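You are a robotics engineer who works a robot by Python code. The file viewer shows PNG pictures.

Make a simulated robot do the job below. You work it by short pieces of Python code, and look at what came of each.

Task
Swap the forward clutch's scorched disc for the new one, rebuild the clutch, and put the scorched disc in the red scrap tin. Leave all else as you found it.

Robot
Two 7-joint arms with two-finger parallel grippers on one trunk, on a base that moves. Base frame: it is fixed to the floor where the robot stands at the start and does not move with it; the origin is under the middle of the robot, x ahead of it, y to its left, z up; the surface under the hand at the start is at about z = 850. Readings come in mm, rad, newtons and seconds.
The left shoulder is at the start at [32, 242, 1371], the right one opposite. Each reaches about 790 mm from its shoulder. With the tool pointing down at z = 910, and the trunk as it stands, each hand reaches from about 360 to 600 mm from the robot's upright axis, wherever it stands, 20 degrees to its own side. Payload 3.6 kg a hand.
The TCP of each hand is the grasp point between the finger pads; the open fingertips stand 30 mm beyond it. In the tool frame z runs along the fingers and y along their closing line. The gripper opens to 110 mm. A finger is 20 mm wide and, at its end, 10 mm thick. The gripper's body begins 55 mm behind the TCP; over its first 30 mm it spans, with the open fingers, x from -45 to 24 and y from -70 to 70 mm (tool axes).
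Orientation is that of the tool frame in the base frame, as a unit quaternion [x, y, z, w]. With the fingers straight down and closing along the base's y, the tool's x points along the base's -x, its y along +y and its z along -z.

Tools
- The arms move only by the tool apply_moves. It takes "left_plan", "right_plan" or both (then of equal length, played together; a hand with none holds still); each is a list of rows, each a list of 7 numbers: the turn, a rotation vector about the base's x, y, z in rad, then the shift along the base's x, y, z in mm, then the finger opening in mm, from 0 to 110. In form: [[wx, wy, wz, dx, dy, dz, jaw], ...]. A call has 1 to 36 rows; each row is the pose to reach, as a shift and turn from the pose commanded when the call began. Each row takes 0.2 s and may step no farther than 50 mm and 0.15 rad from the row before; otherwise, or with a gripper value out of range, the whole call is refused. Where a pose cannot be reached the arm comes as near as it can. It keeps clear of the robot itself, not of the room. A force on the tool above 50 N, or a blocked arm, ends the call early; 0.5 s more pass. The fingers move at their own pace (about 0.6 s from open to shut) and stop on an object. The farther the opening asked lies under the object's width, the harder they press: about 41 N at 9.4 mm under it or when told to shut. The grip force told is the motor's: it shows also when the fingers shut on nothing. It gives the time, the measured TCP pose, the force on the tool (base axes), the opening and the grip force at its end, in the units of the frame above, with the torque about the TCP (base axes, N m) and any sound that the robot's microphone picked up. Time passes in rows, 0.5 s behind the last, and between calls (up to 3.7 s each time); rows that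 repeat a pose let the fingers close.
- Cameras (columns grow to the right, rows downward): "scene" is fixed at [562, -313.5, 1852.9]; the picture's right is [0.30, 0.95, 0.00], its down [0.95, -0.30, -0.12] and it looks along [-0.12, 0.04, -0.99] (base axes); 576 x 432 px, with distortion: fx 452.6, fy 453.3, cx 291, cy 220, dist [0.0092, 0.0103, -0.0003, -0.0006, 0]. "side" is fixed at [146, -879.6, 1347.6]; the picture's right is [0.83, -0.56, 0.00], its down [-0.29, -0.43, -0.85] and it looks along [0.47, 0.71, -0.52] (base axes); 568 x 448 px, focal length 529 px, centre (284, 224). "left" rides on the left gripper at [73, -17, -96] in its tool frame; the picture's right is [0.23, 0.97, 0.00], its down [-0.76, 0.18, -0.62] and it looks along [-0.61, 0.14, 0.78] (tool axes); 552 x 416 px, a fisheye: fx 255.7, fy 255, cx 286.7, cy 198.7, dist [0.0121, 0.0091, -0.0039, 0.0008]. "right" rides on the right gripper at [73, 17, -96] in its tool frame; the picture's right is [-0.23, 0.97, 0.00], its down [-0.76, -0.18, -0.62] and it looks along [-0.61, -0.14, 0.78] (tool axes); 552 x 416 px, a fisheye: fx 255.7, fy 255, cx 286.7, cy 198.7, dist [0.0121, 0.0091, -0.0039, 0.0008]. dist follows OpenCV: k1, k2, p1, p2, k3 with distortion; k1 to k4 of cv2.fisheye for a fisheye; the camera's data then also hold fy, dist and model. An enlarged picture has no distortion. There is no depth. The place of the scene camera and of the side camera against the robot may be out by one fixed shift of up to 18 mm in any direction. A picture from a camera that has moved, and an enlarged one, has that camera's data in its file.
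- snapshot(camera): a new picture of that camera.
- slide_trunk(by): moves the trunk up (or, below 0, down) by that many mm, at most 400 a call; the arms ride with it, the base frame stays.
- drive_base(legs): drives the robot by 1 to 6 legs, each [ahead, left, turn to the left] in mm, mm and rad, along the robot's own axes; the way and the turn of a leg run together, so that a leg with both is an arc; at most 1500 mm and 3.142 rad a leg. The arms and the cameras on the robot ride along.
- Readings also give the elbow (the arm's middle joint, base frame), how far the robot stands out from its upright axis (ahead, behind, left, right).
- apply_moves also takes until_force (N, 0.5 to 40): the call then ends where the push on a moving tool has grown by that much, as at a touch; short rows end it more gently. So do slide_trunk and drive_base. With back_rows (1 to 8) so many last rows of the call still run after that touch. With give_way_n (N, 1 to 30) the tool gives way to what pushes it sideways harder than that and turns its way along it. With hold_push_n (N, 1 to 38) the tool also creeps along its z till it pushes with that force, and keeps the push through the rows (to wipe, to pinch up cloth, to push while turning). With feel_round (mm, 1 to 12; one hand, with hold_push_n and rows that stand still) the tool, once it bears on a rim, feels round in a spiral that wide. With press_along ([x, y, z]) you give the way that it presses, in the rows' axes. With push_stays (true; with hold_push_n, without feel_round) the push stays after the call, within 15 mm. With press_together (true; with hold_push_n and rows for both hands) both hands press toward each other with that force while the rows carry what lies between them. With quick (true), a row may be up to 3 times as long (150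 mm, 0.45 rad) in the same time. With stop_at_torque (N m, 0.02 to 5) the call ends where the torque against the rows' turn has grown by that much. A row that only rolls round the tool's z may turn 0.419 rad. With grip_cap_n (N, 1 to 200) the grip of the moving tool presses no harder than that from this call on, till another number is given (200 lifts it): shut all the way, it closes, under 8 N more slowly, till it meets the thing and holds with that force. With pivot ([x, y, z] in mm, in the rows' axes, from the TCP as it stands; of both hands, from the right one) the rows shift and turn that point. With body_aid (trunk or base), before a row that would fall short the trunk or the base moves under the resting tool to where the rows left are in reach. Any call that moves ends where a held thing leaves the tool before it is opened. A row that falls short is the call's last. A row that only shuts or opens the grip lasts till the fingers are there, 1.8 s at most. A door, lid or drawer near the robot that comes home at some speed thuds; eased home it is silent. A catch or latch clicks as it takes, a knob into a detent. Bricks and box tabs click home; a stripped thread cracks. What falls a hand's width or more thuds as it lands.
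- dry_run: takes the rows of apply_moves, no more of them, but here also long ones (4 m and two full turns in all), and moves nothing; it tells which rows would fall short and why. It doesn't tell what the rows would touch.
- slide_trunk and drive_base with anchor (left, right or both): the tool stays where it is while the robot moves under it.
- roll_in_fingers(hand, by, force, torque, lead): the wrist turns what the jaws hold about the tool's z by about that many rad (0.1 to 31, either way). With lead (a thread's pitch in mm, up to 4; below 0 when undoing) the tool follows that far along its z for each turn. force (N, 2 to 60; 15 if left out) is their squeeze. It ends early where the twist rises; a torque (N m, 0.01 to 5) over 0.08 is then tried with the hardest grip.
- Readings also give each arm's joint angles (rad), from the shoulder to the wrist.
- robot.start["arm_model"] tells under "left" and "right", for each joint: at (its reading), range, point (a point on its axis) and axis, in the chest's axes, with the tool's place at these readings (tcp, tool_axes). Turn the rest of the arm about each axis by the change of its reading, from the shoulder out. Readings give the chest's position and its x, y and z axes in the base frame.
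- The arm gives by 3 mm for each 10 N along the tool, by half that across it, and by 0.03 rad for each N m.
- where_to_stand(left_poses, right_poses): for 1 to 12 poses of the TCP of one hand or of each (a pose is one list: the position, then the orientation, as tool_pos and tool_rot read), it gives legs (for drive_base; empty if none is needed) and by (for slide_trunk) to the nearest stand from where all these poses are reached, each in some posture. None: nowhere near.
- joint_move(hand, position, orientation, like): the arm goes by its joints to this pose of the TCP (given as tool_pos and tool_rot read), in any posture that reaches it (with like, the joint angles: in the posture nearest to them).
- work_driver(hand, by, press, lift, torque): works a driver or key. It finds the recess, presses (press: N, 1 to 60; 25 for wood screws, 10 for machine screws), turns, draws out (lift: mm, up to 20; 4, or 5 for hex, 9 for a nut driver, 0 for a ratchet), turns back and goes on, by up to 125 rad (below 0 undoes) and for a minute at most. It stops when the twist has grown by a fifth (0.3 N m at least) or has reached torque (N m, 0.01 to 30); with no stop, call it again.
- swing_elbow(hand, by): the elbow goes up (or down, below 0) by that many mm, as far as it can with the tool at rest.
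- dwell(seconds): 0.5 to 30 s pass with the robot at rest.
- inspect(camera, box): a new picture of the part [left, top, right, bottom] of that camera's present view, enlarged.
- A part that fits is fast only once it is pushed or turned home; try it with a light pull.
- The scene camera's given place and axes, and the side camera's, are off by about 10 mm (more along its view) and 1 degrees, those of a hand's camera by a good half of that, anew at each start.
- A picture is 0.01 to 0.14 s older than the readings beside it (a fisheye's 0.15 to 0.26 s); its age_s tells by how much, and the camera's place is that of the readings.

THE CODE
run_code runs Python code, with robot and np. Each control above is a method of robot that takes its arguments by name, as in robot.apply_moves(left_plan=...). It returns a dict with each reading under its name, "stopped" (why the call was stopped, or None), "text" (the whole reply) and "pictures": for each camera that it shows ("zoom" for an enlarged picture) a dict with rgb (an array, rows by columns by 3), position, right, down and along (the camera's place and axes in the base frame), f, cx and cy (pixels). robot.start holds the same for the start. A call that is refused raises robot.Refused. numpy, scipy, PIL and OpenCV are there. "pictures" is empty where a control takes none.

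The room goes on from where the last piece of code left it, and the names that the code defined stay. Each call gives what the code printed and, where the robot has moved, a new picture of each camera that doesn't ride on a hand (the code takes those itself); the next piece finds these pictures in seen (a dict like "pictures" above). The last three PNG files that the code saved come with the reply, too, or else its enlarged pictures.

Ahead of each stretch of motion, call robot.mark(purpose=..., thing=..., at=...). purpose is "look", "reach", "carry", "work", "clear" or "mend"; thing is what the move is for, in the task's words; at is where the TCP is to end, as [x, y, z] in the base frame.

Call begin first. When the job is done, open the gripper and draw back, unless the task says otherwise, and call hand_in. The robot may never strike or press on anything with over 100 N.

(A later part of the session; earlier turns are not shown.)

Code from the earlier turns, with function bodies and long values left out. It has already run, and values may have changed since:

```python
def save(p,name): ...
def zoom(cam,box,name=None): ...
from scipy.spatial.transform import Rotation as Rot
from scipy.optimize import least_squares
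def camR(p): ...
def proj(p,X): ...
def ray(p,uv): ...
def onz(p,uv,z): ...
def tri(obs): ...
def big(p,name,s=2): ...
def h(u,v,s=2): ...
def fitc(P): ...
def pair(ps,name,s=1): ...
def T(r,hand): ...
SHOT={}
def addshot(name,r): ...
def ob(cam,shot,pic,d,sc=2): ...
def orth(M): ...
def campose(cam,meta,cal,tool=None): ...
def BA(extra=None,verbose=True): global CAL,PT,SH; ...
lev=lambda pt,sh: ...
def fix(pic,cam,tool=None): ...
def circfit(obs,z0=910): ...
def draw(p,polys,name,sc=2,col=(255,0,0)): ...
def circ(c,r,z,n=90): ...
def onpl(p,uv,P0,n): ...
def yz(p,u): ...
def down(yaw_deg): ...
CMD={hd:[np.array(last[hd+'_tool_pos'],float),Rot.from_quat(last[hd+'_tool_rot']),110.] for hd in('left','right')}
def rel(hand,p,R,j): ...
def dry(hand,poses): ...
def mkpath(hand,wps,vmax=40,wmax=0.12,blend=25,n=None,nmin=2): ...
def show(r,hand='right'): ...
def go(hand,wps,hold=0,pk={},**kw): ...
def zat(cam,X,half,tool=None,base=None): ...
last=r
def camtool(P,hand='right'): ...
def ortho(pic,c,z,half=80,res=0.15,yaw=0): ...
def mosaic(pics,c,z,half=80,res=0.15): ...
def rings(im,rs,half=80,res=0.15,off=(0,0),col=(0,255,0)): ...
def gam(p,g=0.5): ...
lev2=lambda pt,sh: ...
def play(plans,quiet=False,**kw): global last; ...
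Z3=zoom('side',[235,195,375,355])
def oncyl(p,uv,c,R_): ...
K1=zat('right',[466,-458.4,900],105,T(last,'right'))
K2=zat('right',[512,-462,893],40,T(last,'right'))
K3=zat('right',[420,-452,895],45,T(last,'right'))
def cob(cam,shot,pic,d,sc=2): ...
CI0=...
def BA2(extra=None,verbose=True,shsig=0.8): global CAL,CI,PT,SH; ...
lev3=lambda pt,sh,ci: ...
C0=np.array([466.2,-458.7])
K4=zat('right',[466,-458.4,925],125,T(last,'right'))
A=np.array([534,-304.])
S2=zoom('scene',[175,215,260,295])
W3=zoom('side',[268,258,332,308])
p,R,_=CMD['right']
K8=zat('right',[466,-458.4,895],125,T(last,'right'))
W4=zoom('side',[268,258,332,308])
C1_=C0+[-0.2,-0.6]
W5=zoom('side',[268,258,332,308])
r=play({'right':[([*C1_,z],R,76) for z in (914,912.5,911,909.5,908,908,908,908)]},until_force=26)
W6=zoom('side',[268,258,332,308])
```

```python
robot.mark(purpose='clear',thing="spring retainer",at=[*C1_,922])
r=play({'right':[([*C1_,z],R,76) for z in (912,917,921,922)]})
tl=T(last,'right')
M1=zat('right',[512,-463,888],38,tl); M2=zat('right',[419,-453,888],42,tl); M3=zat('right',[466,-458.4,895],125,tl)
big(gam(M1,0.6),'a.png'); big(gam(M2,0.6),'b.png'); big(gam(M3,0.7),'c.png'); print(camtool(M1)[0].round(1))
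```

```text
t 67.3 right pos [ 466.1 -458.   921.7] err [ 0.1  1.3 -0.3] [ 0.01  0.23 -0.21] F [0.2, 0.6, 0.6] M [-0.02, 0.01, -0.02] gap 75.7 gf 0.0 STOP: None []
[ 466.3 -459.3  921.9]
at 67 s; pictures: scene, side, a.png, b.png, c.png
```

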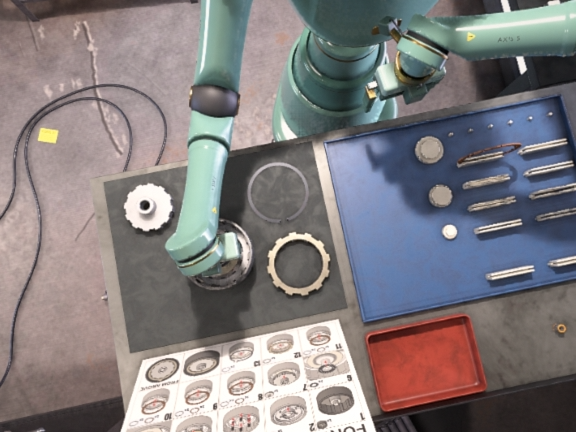

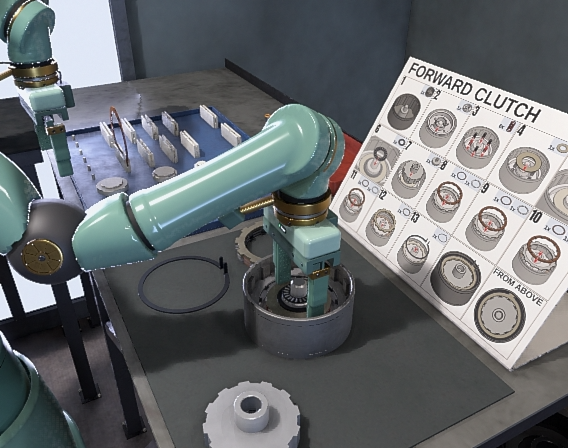

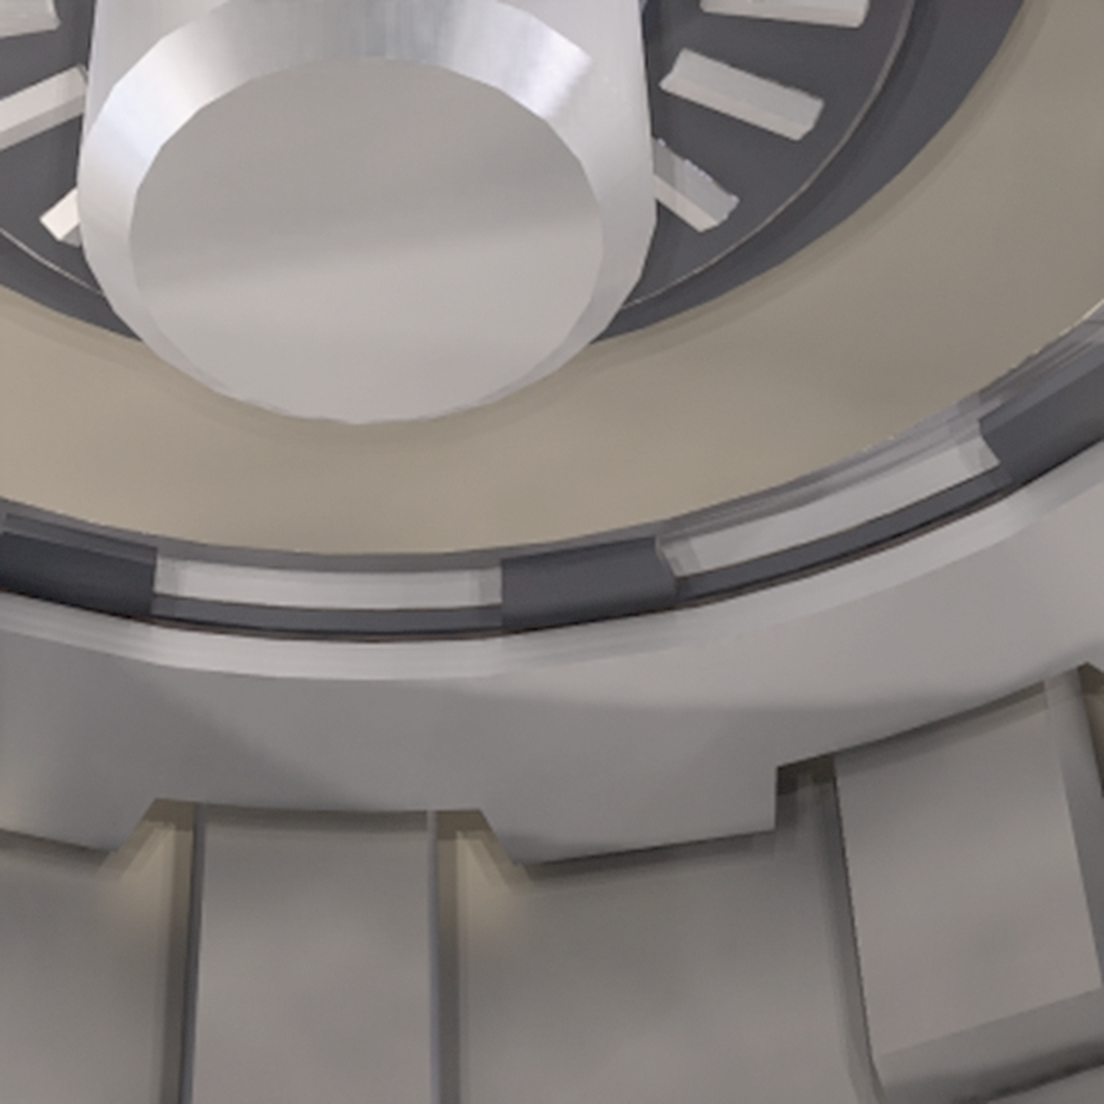

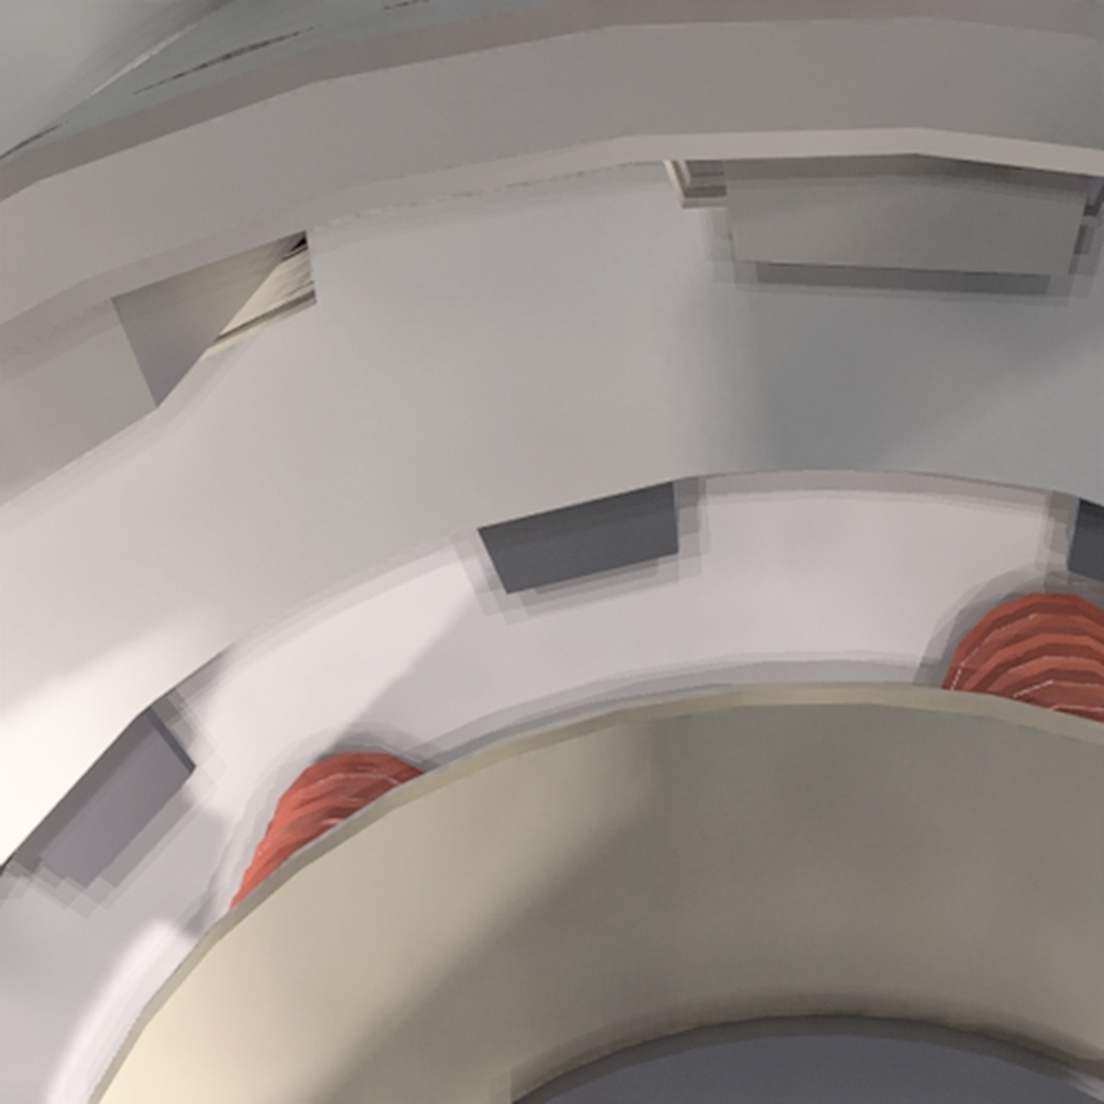

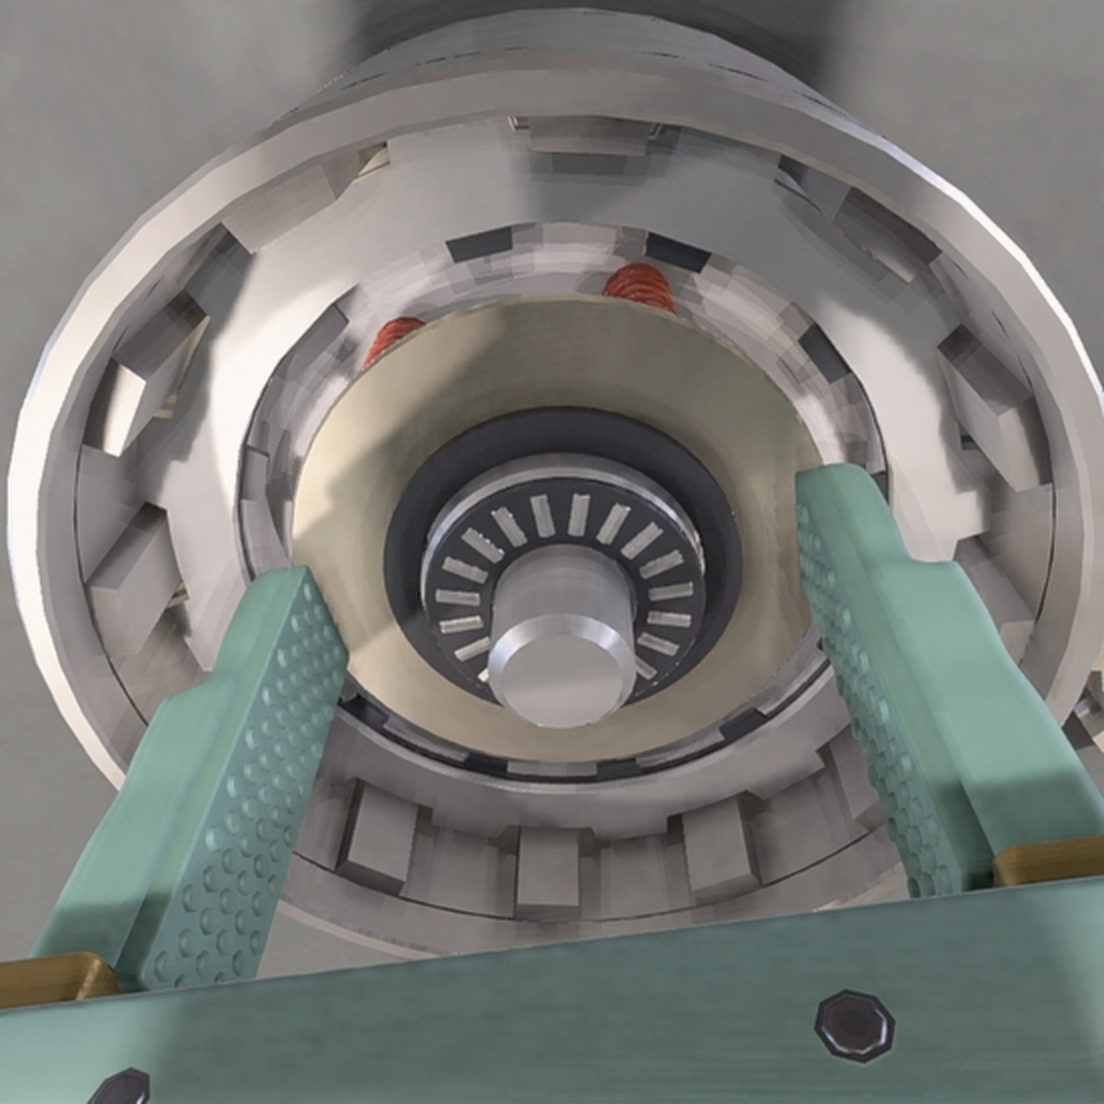

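```python
addshot('s5',last); SHOT['s5']['right']=(np.array([466.15,-458.8,921.9]),camtool(M1)[1])
cob('right','s5',M1,{'shaft':[(365,58),(130,240),(604,240),(365,422),(200,108),(530,108),(205,375),(520,378)],'ret2':[(0,497),(200,542),(380,553),(600,535),(850,458),(1100,301)],'s3in':[(0,632),(160,665),(370,680),(490,676),(800,607),(1100,476)],'sring':[(100,330),(650,325),(880,190),(1020,10)]})
cob('right','s5',M2,{'ret2':[(850,702),(650,712),(1100,738),(400,805),(200,965),(110,1095)],'s3in':[(870,470),(680,480),(1080,497),(480,528),(220,655),(0,865)],'sring':[(800,1035),(600,1065),(1000,1062)],'rimin':[(920,128),(630,135),(1100,150),(330,192),(70,275)]})
cob('right','s5',M3,{'ret2':[(293,530),(560,763),(400,710),(760,690)],'s3in':[(236,510),(888,480),(560,795)],'rimin':[(42,520),(1090,520),(200,218),(900,225),(560,950)],'sring':[(384,560),(743,560)]})
cob('scene','s0',S2,{'s3in':[(312,430),(857,425),(585,156),(585,702),(392,622),(780,232)],'rimin':[(197,430),(560,58),(925,420),(560,786)]})
cob('side','s0',W3,{'s3in':[(545,299),(300,327),(800,337),(100,402),(1050,452)],'shaft':[(435,428),(662,428),(548,358),(548,499)]})
cob('side','s0',W6,{'ret2':[(0,608),(100,500),(1120,720),(1060,590)]})
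ob('right','s5',M1,{'t3':(1098,988),'t4':(878,1060)}); ob('right','s5',M3,{'t1':(578,905),'t2':(517,903),('f','right',1,-37.9):(306,565),('f','right',1,37.9):(795,473)})
ob('side','s0',Z3,{}) 
CI0.update({'ret2':[466.3,-458.7,890,43.2],'s3in':[466.3,-458.7,889.7,52.3],'rimin':[466.3,-458.7,918,69]})
lev4=lambda pt,sh,ci:lev3(pt,sh,ci)+list((ci['rimin'][:2]-ci['shaft'][:2])/0.2)+[(ci['ret2'][2]-ci['ret'][2])/0.1,(ci['ret2'][3]-ci['ret'][3])/0.05,(ci['s3in'][3]-ci['ppin'][3])/0.1]
BA2(lev4)
t5=SH[('s5','right')][:2]; m1,m2,m3=[fix(p,'right',t5) for p in(M1,M2,M3)]; c=CI['shaft'][:2]
def pol(X,c): d=X[:2]-c; return round(float(np.hypot(*d)),2),round(float(np.degrees(np.arctan2(d[1],d[0]))),1)
print()
for p,us in((m2,[(508,594),(678,551),(195,769),(85,885),(1068,568)]),(m1,[(500,577),(655,557),(157,563),(5,531)])):
    print([pol(onz(p,h(*u),886.6),c) for u in us])
print('lugs',[pol(onz(m1,h(*u),889.7),c) for u in [(108,851),(157,798),(479,810),(519,865),(775,829),(779,767),(1084,662)]])
print('splines',[pol(PT[k],c) for k in('t1','t2','t3','t4')],[pol(onz(m2,h(*u),906.8),c) for u in[(737,261),(1067,276),(157,405)]])
```

```text
scene s0 earR 0.73
right s0 ('f', 'right', -1, 55) 1.36
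scene s0 n2 0.75
side s1 ('f', 'right', 1, 17.8) 1.03
side s1 ('f', 'right', -1, 17.8) 0.88
right s3 ('f', 'right', -1, -28) 1.26
side s3 ('f', 'right', 1, 28) 0.85
side s3 ('f', 'right', -1, 28) 1.22
right s0 n4 0.91
right s4 t1 0.81
right s4 t2 0.72
scene s0 t2 0.81
right s4 ppin [-0.  -0.3 -0.3  0.7  0.9  0.8]
scene s0 ret [ 0.6  0.5  0.1  0.4  1.   0.5 -0.1 -0.5]
side s0 ppin [-0.4 -0.2 -0.2 -1.  -0.3]
right s5 ret2 [ 0.1  0.2 -0.9 -0. ]
right s5 rimin [ 0.8  1.7  0.5 -1.1 -0.3]
cost 138.6 finger [ 9.61 29.97  0.78]
scene [ -6.5 -11.5 -16. ] [-0.06  0.08 -0.29]
side [ -1.2 -13.1   0.7] [ 0.8  -0.55 -0.18]
left [-2.   4.6  6.6] [-0.15  0.17  0.39]
right [6.1 2.  1.5] [0.19 0.15 0.78]
boss [ 466.3 -458.5  928.5]; earL [ 530.5 -456.8  930.2]; earR [ 528.6 -473.1  930.2]; mat1 [ 284.1 -191.8  850.6]; n1 [ 515.6 -470.7  906.5]; n2 [ 511.5 -482.   906.5]; n3 [ 416.7 -445.3  906.6]; n4 [ 420.8 -434.2  906.6]; p1 [384.2  48.2 866.4]; p2 [488.6  36.9 866.4]; p3 [568.4  28.5 866.5]; pin1 [366.1 106.1 863.1]; pin2 [370.7 151.  863.1]; t1 [ 527.2 -475.6  907.4]; t2 [ 522.9 -486.5  907.4]; t3 [ 528.4 -442.9  907.4]; t4 [ 530.2 -454.3  907.5]; 
 ppin [ 466.46 -458.43  907.17   52.24]
 ret [ 466.61 -458.34  889.83   43.06]
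 ret2 [ 466.57 -458.2   889.77   43.02]
 rimin [ 466.13 -458.54  914.55   68.09]
 s3in [ 466.47 -458.46  889.3    52.23]
 shaft [ 466.32 -458.33  918.04    8.33]
 sring [ 466.35 -458.32  893.1    28.41]
 ('s0', 'left') [ 284.   -23.4 1097.8] [ 0.2 -0.3  0.3] [-0.05  0.    0.03]
 ('s0', 'right') [ 258.4 -319.7 1086.3] [-0.6 -0.7 -0.1] [-0.11 -0.07 -0.01]
 ('s1', 'right') [ 526.2 -464.2 1089. ] [-0.9  0.6  0.1] [ 0.09  0.13 -0.08]
 ('s2', 'right') [ 528.1 -464.6  990.9] [ 1.6  0.8 -0. ] [ 0.04 -0.03 -0.01]
 ('s3', 'right') [ 465.3 -459.9  966. ] [0.5 0.6 0.5] [-0.02 -0.06  0.02]
 ('s4', 'right') [ 466.  -457.9  957.6] [-0.1 -0.1  0.2] [-0.01  0.01  0.02]
 ('s5', 'right') [ 465.9 -459.4  920.2] [-0.2 -0.6 -1.7] [ 0.05  0.01 -0.04]
[(48.54, 178.4), (48.64, 169.1), (48.6, -161.3), (48.61, -151.6), (48.67, 148.5)]
[(48.35, -10.7), (48.62, -1.4), (48.16, -31.3), (48.29, -40.6)]
lugs [(66.65, -30.5), (62.03, -28.8), (62.15, -13.3), (66.69, -11.7), (66.77, 0.0), (62.2, 1.3), (62.06, 16.7)]
splines [(63.25, -15.8), (63.18, -26.5), (63.92, 13.9), (64.02, 3.6)] [(63.05, 164.1), (63.07, 153.5), (63.23, -176.1)]
at 67 s; pictures: none, as the robot has not moved
```

```python
C0=np.array([466.35,-458.4]); ZR=890.06   # commanded tip height at touch on the retainer
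def frame(psi): a=np.radians(psi); return np.array([np.cos(a),np.sin(a),0]),np.array([-np.sin(a),np.cos(a),0])
def poseA(y,z,beta,g,psi=-6.1,gc=None,x=0):
    ex_,ey_=frame(psi); R=Rot.from_rotvec(-np.radians(beta)*ex_)*down(psi)
    E=np.r_[C0,z]+ey_*y+ex_*x
    return (E-R.apply([0,g/2+10,30]),R,g if gc is None else gc)
dry('right',[poseA(50.3,891.5,14,81),poseA(51.5,888,14,81),poseA(52,905,-8.6,81)])
print(CMD['right'][0],poseA(50.3,891.5,14,81)[0])
```

```text
every row is in reach
[ 466.  -459.3  922. ] [ 467.25937845 -449.89073161  932.82592752]
at 67 s; pictures: scene, side
```

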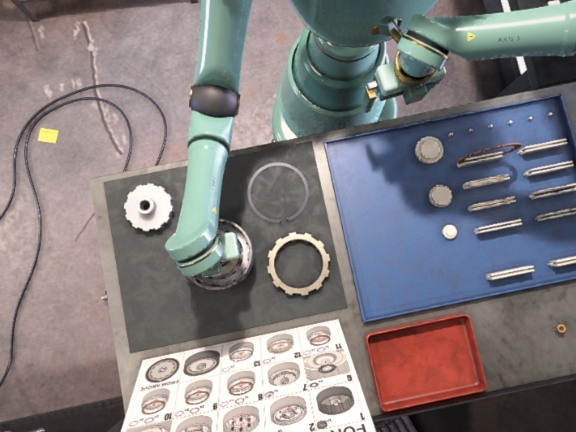

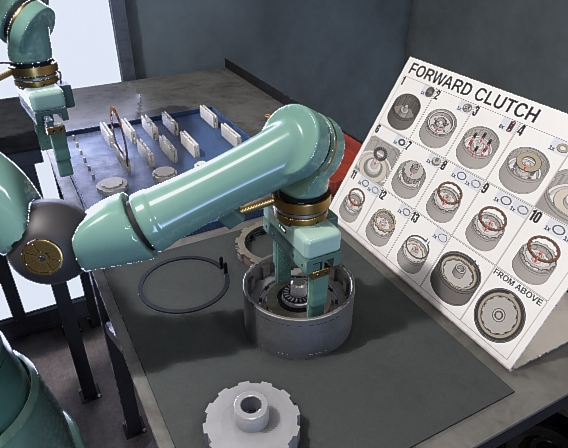

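```python
robot.mark(purpose='reach',thing="steel plate on the scorched disc",at=list(poseA(51.5,888,14,81)[0]))
r=play({'right':[poseA(47.6,892.2,3,77),poseA(48.4,892.4,7,79),poseA(49.2,892.4,11,81),poseA(49.8,892,14,81),poseA(49.8,891,14,81)]})
r=play({'right':[poseA(49.8,z,14,81) for z in (890,889.3,888.6,888,887.4,886.8,886.2,885.6,885)]},until_force=2.5)
def edgeA(p=None,R=None,g=81,psi=-6.1,sgn=1):
    p=CMD['right'][0] if p is None else p; R=CMD['right'][1] if R is None else R
    E=p+R.apply([0,sgn*(g/2+10),30])-np.r_[C0,0]; ex_,ey_=frame(psi); return np.array([E@ex_,E@ey_,E[2]]).round(2)
print(edgeA())
N1=zat('right',[471,-408,889],36,T(r,'right')); big(gam(N1,0.6),'a.png')
N2=zoom('side',[268,258,332,308]); big(gam(N2,0.7),'b.png')
```

```text
t 68.7 right pos [ 467.2 -449.3  932.9] err [-0.   1.1  0.6] [-0.02  0.31  0.17] F [0.5, -0.2, 0.2] M [0.01, -0.01, -0.02] gap 81.1 gf 0.2 STOP: None []
t 70.2 right pos [ 468.8 -448.6  929.5] err [ 1.6  1.8 -0. ] [-0.02  0.31  0.17] F [-0.1, 0.5, 0.2] M [0.05, -0.02, -0.03] gap 81.1 gf 0.1 STOP: stopped in row 5 (right hand): the force on the tool changed by as much as was asked; the commanded pose now lies on the row's line, as far along as the tool got []
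[  0.    49.8  888.18]
at 70 s; pictures: scene, side, a.png, b.png
```

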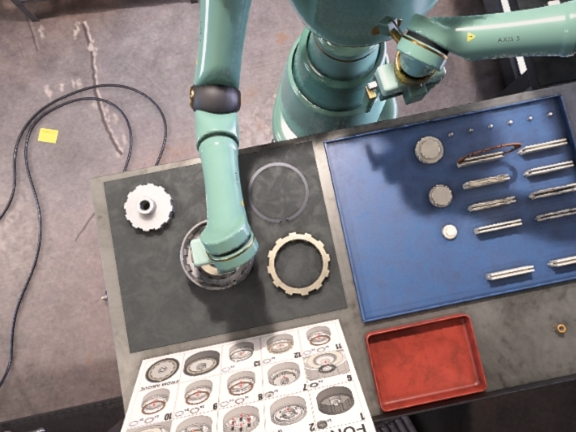

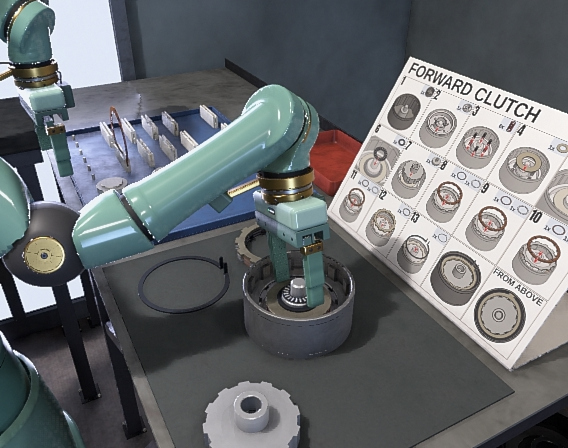

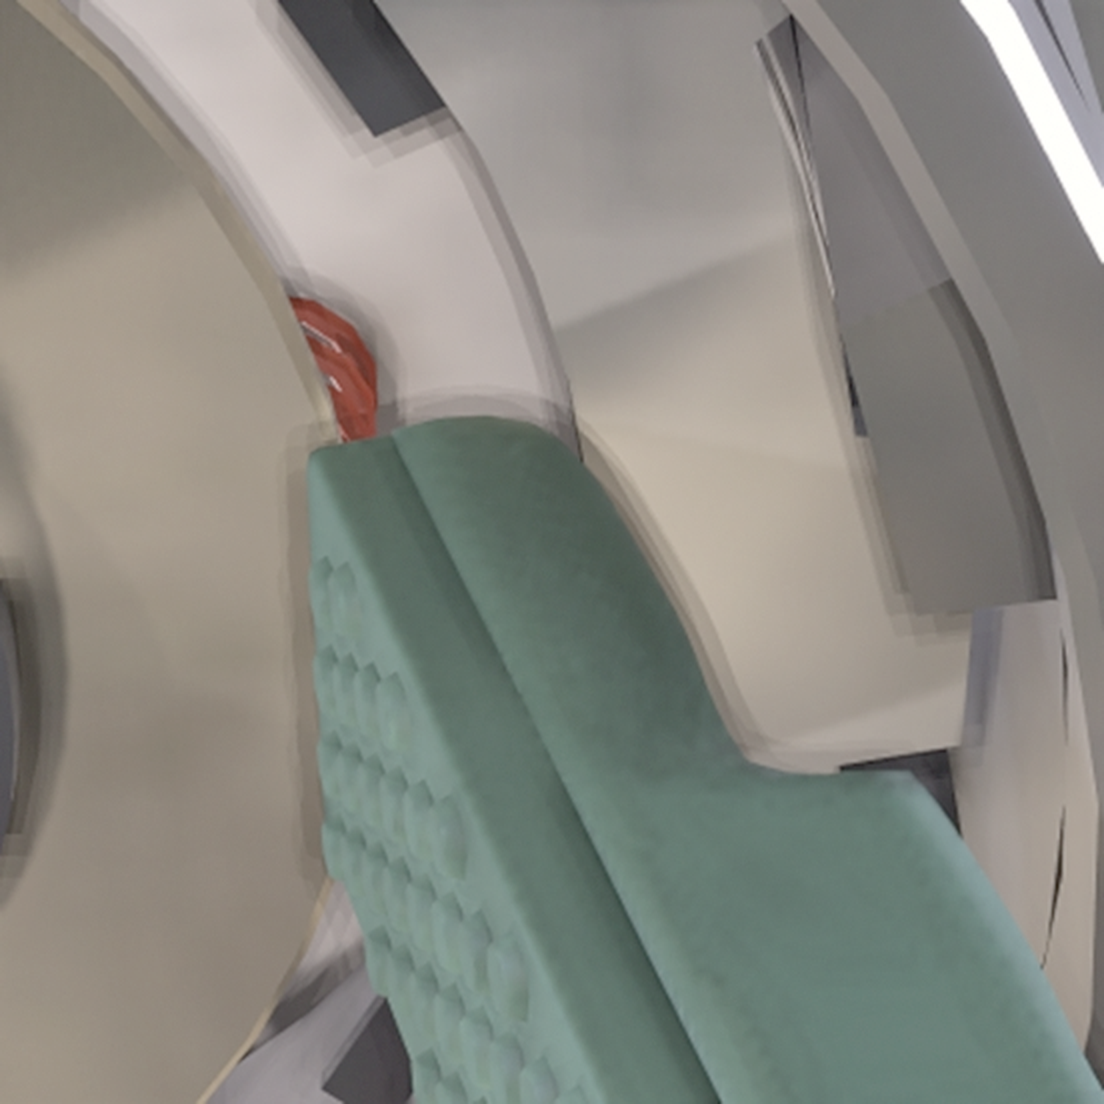

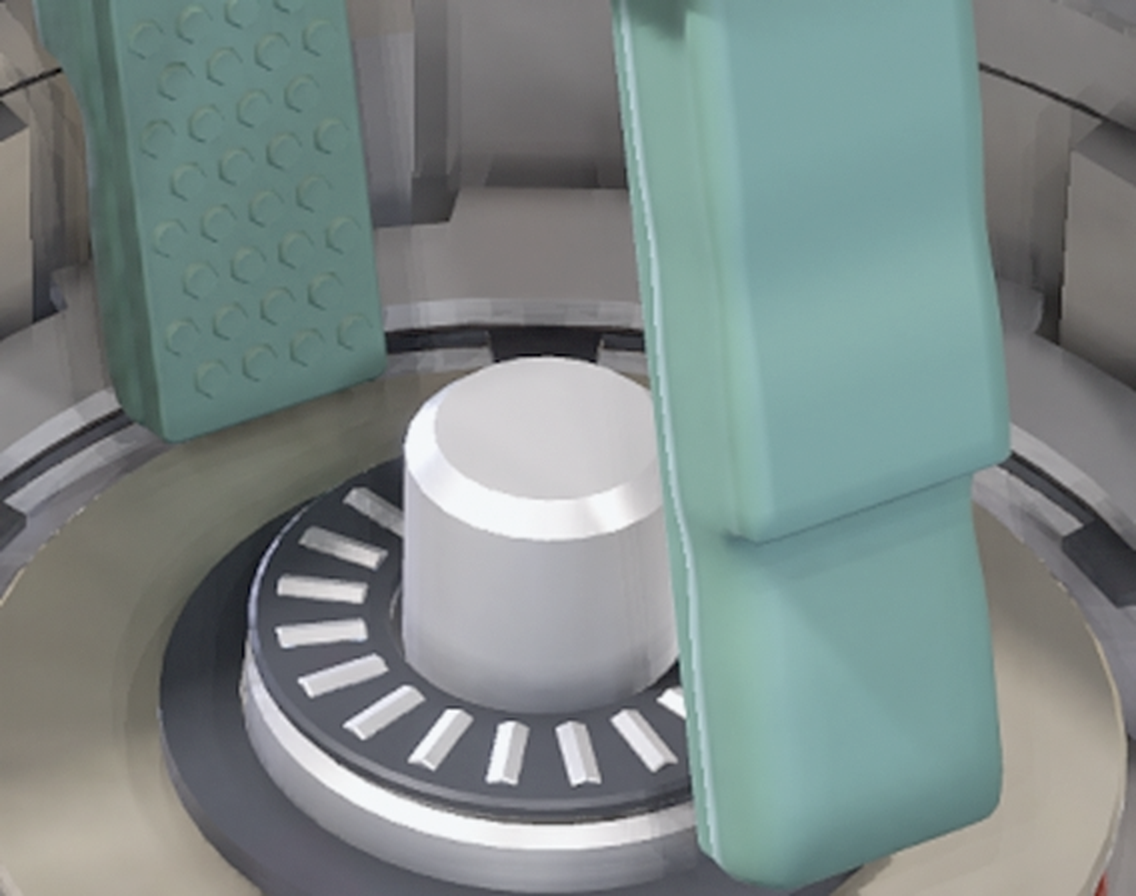

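```python
q=poseA(52.2,887.5,14,81)
r=play({'right':[poseA(50.6,888.0,14,81),poseA(51.4,887.75,14,81),q,q,q,q]},until_force=10)
print(r.get('right_mean force'),edgeA())
N2b=zoom('side',[268,258,332,308]); big(gam(N2b,0.7),'b.png')
```

```text
t 71.7 right pos [ 466.9 -446.7  930.9] err [-0.6  1.3  2.1] [-0.02  0.31  0.17] F [0.6, -1.1, 1.6] M [0.0, 0.02, -0.03] gap 80.7 gf 0.0 STOP: None []
[0.17, -1.05, 1.47] [ -0.   52.2 887.5]
at 72 s; pictures: scene, side, b.png
```

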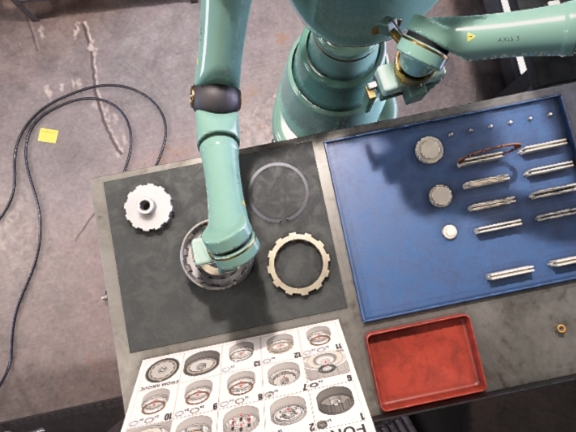

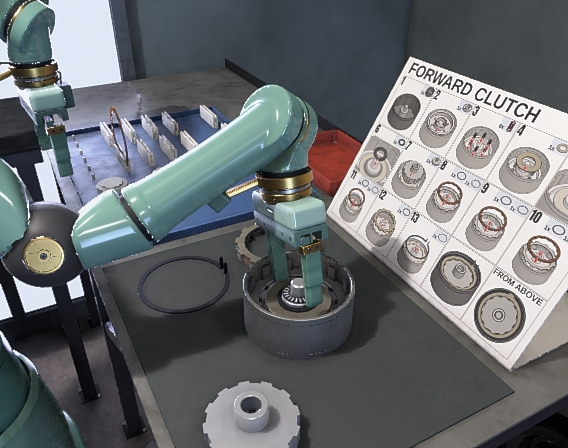

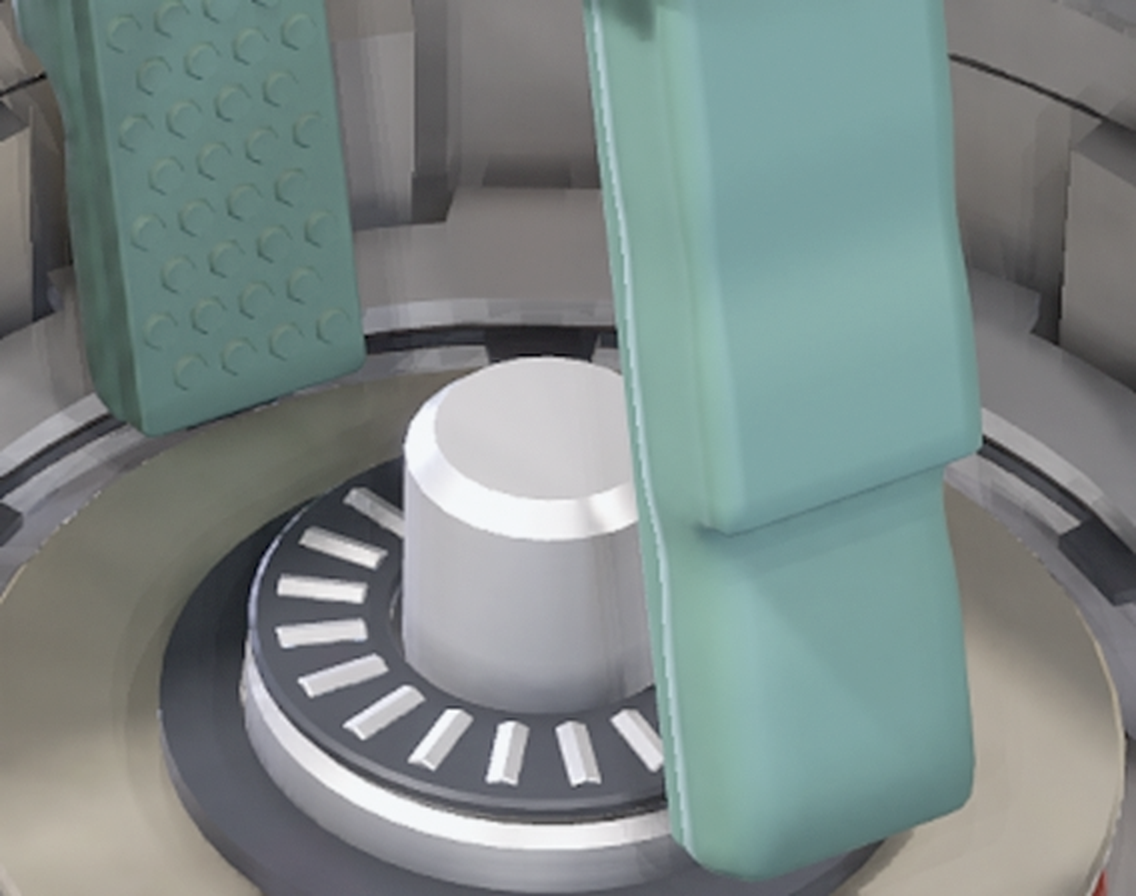

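```python
q=poseA(53.1,887.6,14,81)
r=play({'right':[q,q,q,q]},until_force=10)
print(r.get('right_mean force'),edgeA())
N2c=zoom('side',[268,258,332,308]); big(gam(N2c,0.7),'b.png')
```

```text
t 72.7 right pos [ 466.9 -446.6  930.9] err [-0.7  0.5  2. ] [-0.02  0.31  0.17] F [-0.1, -1.3, 1.9] M [0.03, -0.04, 0.0] gap 80.7 gf 0.0 STOP: None []
[0.37, -1.14, 1.35] [ -0.   53.1 887.6]
at 73 s; pictures: scene, side, b.png
```

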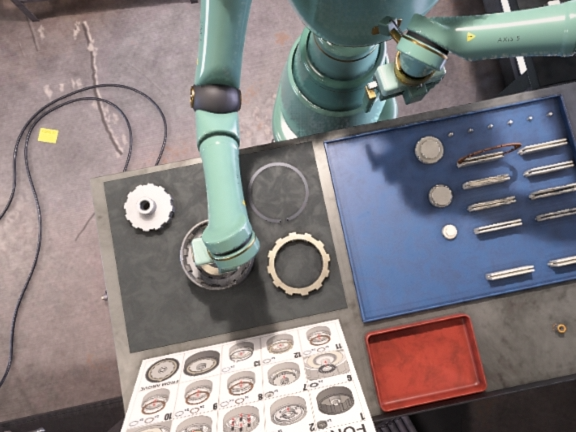

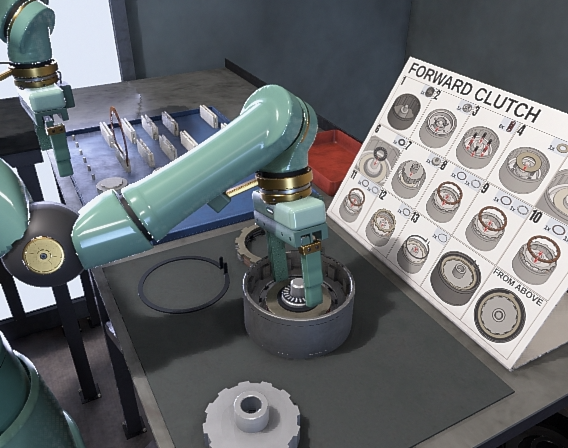

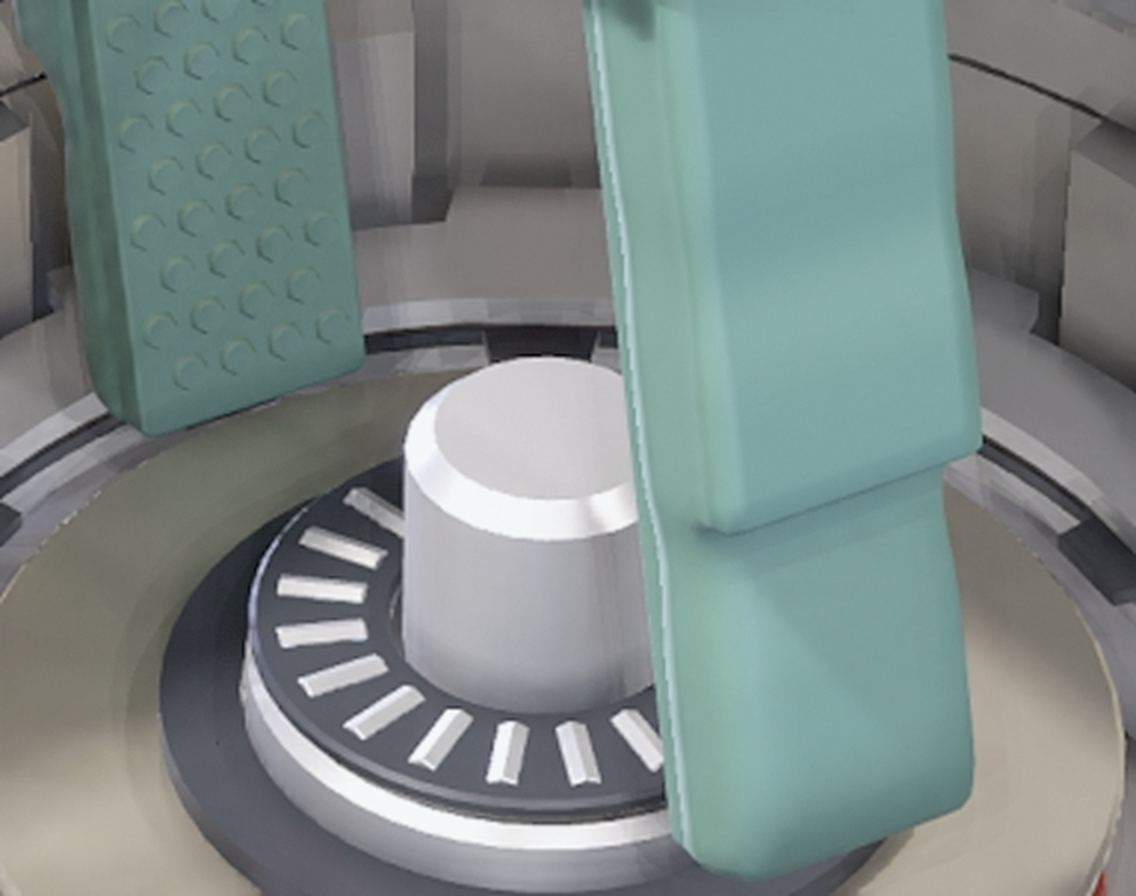

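```python
from scipy.ndimage import map_coordinates, gaussian_filter1d
def samp(pic,X):
    uv=proj(pic,X.reshape(-1,3)); im=np.sqrt(pic['rgb']/255.)
    ok=(uv[:,0]>1)&(uv[:,1]>1)&(uv[:,0]<im.shape[1]-2)&(uv[:,1]<im.shape[0]-2)
    v=np.stack([map_coordinates(im[...,k],[uv[:,1],uv[:,0]],order=1,mode='nearest') for k in range(3)],-1)
    return v.reshape(X.shape[:-1]+(3,)),ok.reshape(X.shape[:-1]),uv.reshape(X.shape[:-1]+(2,))
def edges(pic,c,win=1.5,n=120,thr=0.02,arc=None):
    a=np.radians(np.linspace(0,360,n,endpoint=False) if arc is None else np.linspace(*arc,n)); d=np.arange(-win-0.4,win+0.401,0.05)
    X=np.stack([c[0]+np.outer(np.cos(a),c[3]+d),c[1]+np.outer(np.sin(a),c[3]+d),np.full((len(a),len(d)),c[2])],-1)
    v,ok,uv=samp(pic,X); g=np.linalg.norm(gaussian_filter1d(v,2.0,axis=1,order=1),axis=2)*5
    green=((v[...,1]-v[...,0])>0.035).any(1); w=np.exp(-0.5*(d/(win*0.8))**2)*(np.abs(d)<=win); out=[]
    for i in range(len(a)):
        if green[i] or not ok[i].all(): continue
        k=np.argmax(g[i]*w)
        if g[i,k]>thr and g[i,k]>=g[i,k-1] and g[i,k]>=g[i,k+1]: out.append(uv[i,k])
    return np.array(out).reshape(-1,2)
def hit(pic,uv,z):
    d=np.c_[(uv[:,0]-pic['cx'])/pic['f'],(uv[:,1]-pic['cy'])/pic['f'],np.ones(len(uv))]@camR(pic); o=pic['position']
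    return o+d*((z-o[2])/d[:,2])[:,None]
def fitcirc(pics,c,wins=(1.5,0.7,0.4),freeR=False,cam=None,**kw):
    c=np.array(c,float)
    for win in wins:
        P=np.concatenate([hit(p,edges(p,c,win,**kw),c[2]) for p in pics])
        f=lambda x:np.hypot(P[:,0]-x[0],P[:,1]-x[1])-(x[2] if freeR else c[3])
        so=least_squares(f,[c[0],c[1],c[3]],loss='cauchy',f_scale=0.15); c[:2]=so.x[:2]
        if freeR:c[3]=so.x[2]
    return c,len(P),float(np.median(np.abs(so.fun)))
REF={'shaft':np.r_[C0,918.04,8.33],'sring':np.r_[C0,893.1,28.41]}
def locate(pics,p0,R0,refs=None,wins=(2.0,1.0,0.5,0.4),hand='right'):
    refs=refs or REF; p=np.array(p0,float)
    for win in wins:
        fp=[fix(q,hand,(p,R0)) for q in pics]; E=[(q,edges(q,c,win),c) for q in fp for c in refs.values()]
        def f(x):
            o=[]
            for q,uv,c in E:
                if len(uv): X=hit(dict(q,position=q['position']+x),uv,c[2]); o.append(np.hypot(X[:,0]-c[0],X[:,1]-c[1])-c[3])
            return np.concatenate(o+[x*0.05])
        so=least_squares(f,np.zeros(3),loss='cauchy',f_scale=0.15); p=p+so.x
    return p,[len(e[1]) for e in E],round(float(np.median(np.abs(so.fun))),3)
for nm,pics,p0 in (('s4',[K1,K2,K3],SH[('s4','right')][0]),('touch',[K4],None),('s5',[M1,M2,M3],[466.1,-458.8,921.9]),('K8',[K8],[466.2,-458.4,926])):
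    if p0 is None: continue
    R0=camtool(pics[0])[1]; p,n,e=locate(pics,p0,R0); print(nm,p.round(2),n,e)
    fp=[fix(q,'right',(p,R0)) for q in pics]
    for c in ([*C0,889.8,43.05],[*C0,889.3,52.25] if nm!='s4' else [*C0,907.15,52.25]): print('   ',fitcirc(fp,c,freeR=True))
O1=zat('right',[466,-458.4,895],110,T(last,'right')); O2=zat('right',[466,-458.4,903],62,T(last,'right'))
R0=camtool(O1)[1]; p,n,e=locate([O1,O2],camtool(O1)[0],R0); print('now',p.round(2),n,e,edgeA(p,Rot.from_matrix(R0)))
fp=[fix(q,'right',(p,R0)) for q in (O1,O2)]
for c in ([*C0,889.8,43.05],[*C0,889.3,52.25]): print('   ',fitcirc(fp,c,freeR=True))
draw(gam(fp[0],0.7),[circ(C0,c[3],c[2]) for c in list(REF.values())+[[0,0,889.8,43.05],[0,0,889.3,52.25]]],'a.png')
```

```text
s4 [ 466.17 -458.    957.17] [54, 26, 69, 34, 0, 17] 0.045
    (array([ 466.27674815, -458.39760076,  889.8       ,   43.13761557]), 90, 0.031531462960725065)
    (array([ 466.35835422, -458.35560911,  907.15      ,   52.02935064]), 82, 0.04315291730612003)
s5 [ 465.92 -459.5   920.31] [104, 22, 0, 14, 65, 36] 0.037
    (array([ 466.22065206, -458.47180089,  889.8       ,   43.26894453]), 77, 0.043785361741861095)
    (array([ 466.52654494, -458.48747563,  889.3       ,   52.34165542]), 56, 0.06612764217744171)
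K8 [ 467.86 -458.06  925.6 ] [70, 47] 0.042
    (array([ 466.27393177, -458.46862245,  889.8       ,   43.1920342 ]), 26, 0.07812598918009783)
    (array([ 466.48570114, -458.60120059,  889.3       ,   52.35599256]), 35, 0.03437462333200614)
now [ 467.07 -447.62  929.49] [74, 46, 108, 76] 0.042 [-8.1000e-01  5.2390e+01  8.8802e+02]
    (array([ 466.50412514, -458.55627537,  889.8       ,   42.94677575]), 103, 0.025943274208032108)
    (array([ 466.37456329, -458.16908159,  889.3       ,   52.3077169 ]), 70, 0.03393269908380603)
at 73 s; pictures: a.png
```

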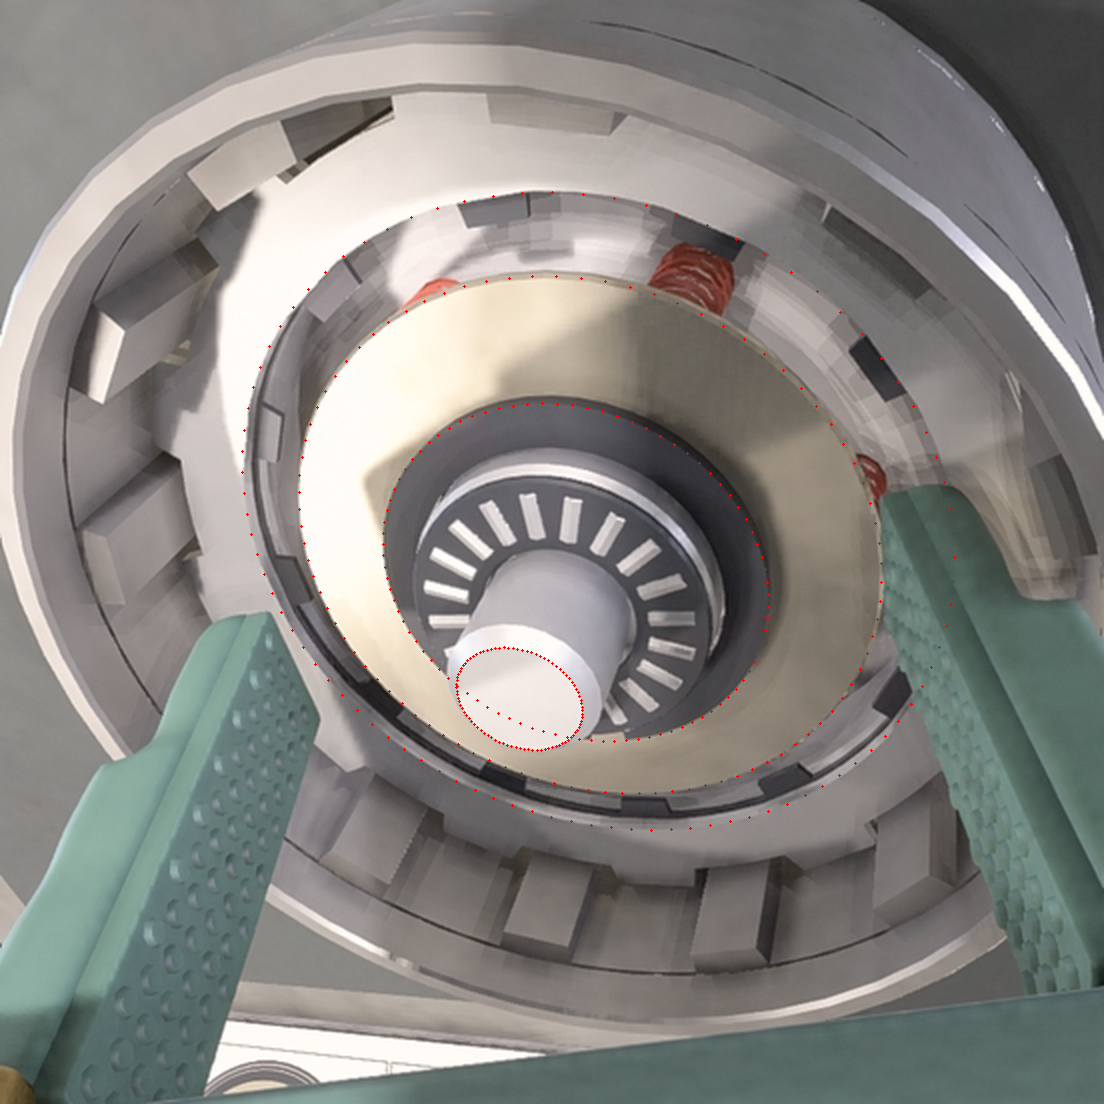

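```python
q=poseA(54.1,887.7,14,81)
r=play({'right':[q,q,q,q]},until_force=12)
print(r.get('right_mean force'),edgeA())
def look(psi=-6.1,g=81,name='a.png',s3z=889.3):
    tl=T(last,'right'); a=zat('right',[*C0,895],110,tl); b=zat('right',[*C0,903],62,tl)
    R0=camtool(a)[1]; p,n,e=locate([a,b],(camtool(a)[0]+tl[0])/2,R0)
    print('vision',p.round(2),n,e,'A',edgeA(p,Rot.from_matrix(R0),g,psi),'B',edgeA(p,Rot.from_matrix(R0),g,psi,-1))
    fp=[fix(q,'right',(p,R0)) for q in (a,b)]; ex_,ey_=frame(psi)
    for nm,c in (('ret',[*C0,889.8,43.05]),('plate',[*C0,s3z,52.25])):
        f=fitcirc(fp,c,freeR=True); d=np.r_[f[0][:2]-C0,0]; print('  ',nm,'off',round(d@ex_,2),round(d@ey_,2),'R',round(f[0][3],2),f[1:])
    if name: big(gam(a,0.7),name)
    return p,R0,fp
_=look(name=None)
N2c=zoom('side',[268,258,332,308]); big(gam(N2c,0.7),'b.png')
```

```text
t 73.7 right pos [ 467.6 -445.7  930.3] err [-0.1  0.4  1.3] [-0.02  0.31  0.17] F [0.5, -2.0, 1.5] M [0.0, -0.03, 0.01] gap 80.6 gf 0.1 STOP: None []
[0.4, -2.08, 1.97] [ -0.   54.1 887.7]
vision [ 466.96 -446.89  929.41] [81, 49, 102, 69] 0.043 A [ -1.01  53.06 887.89] B [-6.1000e-01 -4.4830e+01  9.1279e+02]
   ret off 0.14 -0.16 R 42.96 (106, 0.031131520671781487)
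   plate off -0.13 0.65 R 52.31 (63, 0.03649550870650131)
at 74 s; pictures: scene, side, b.png
```

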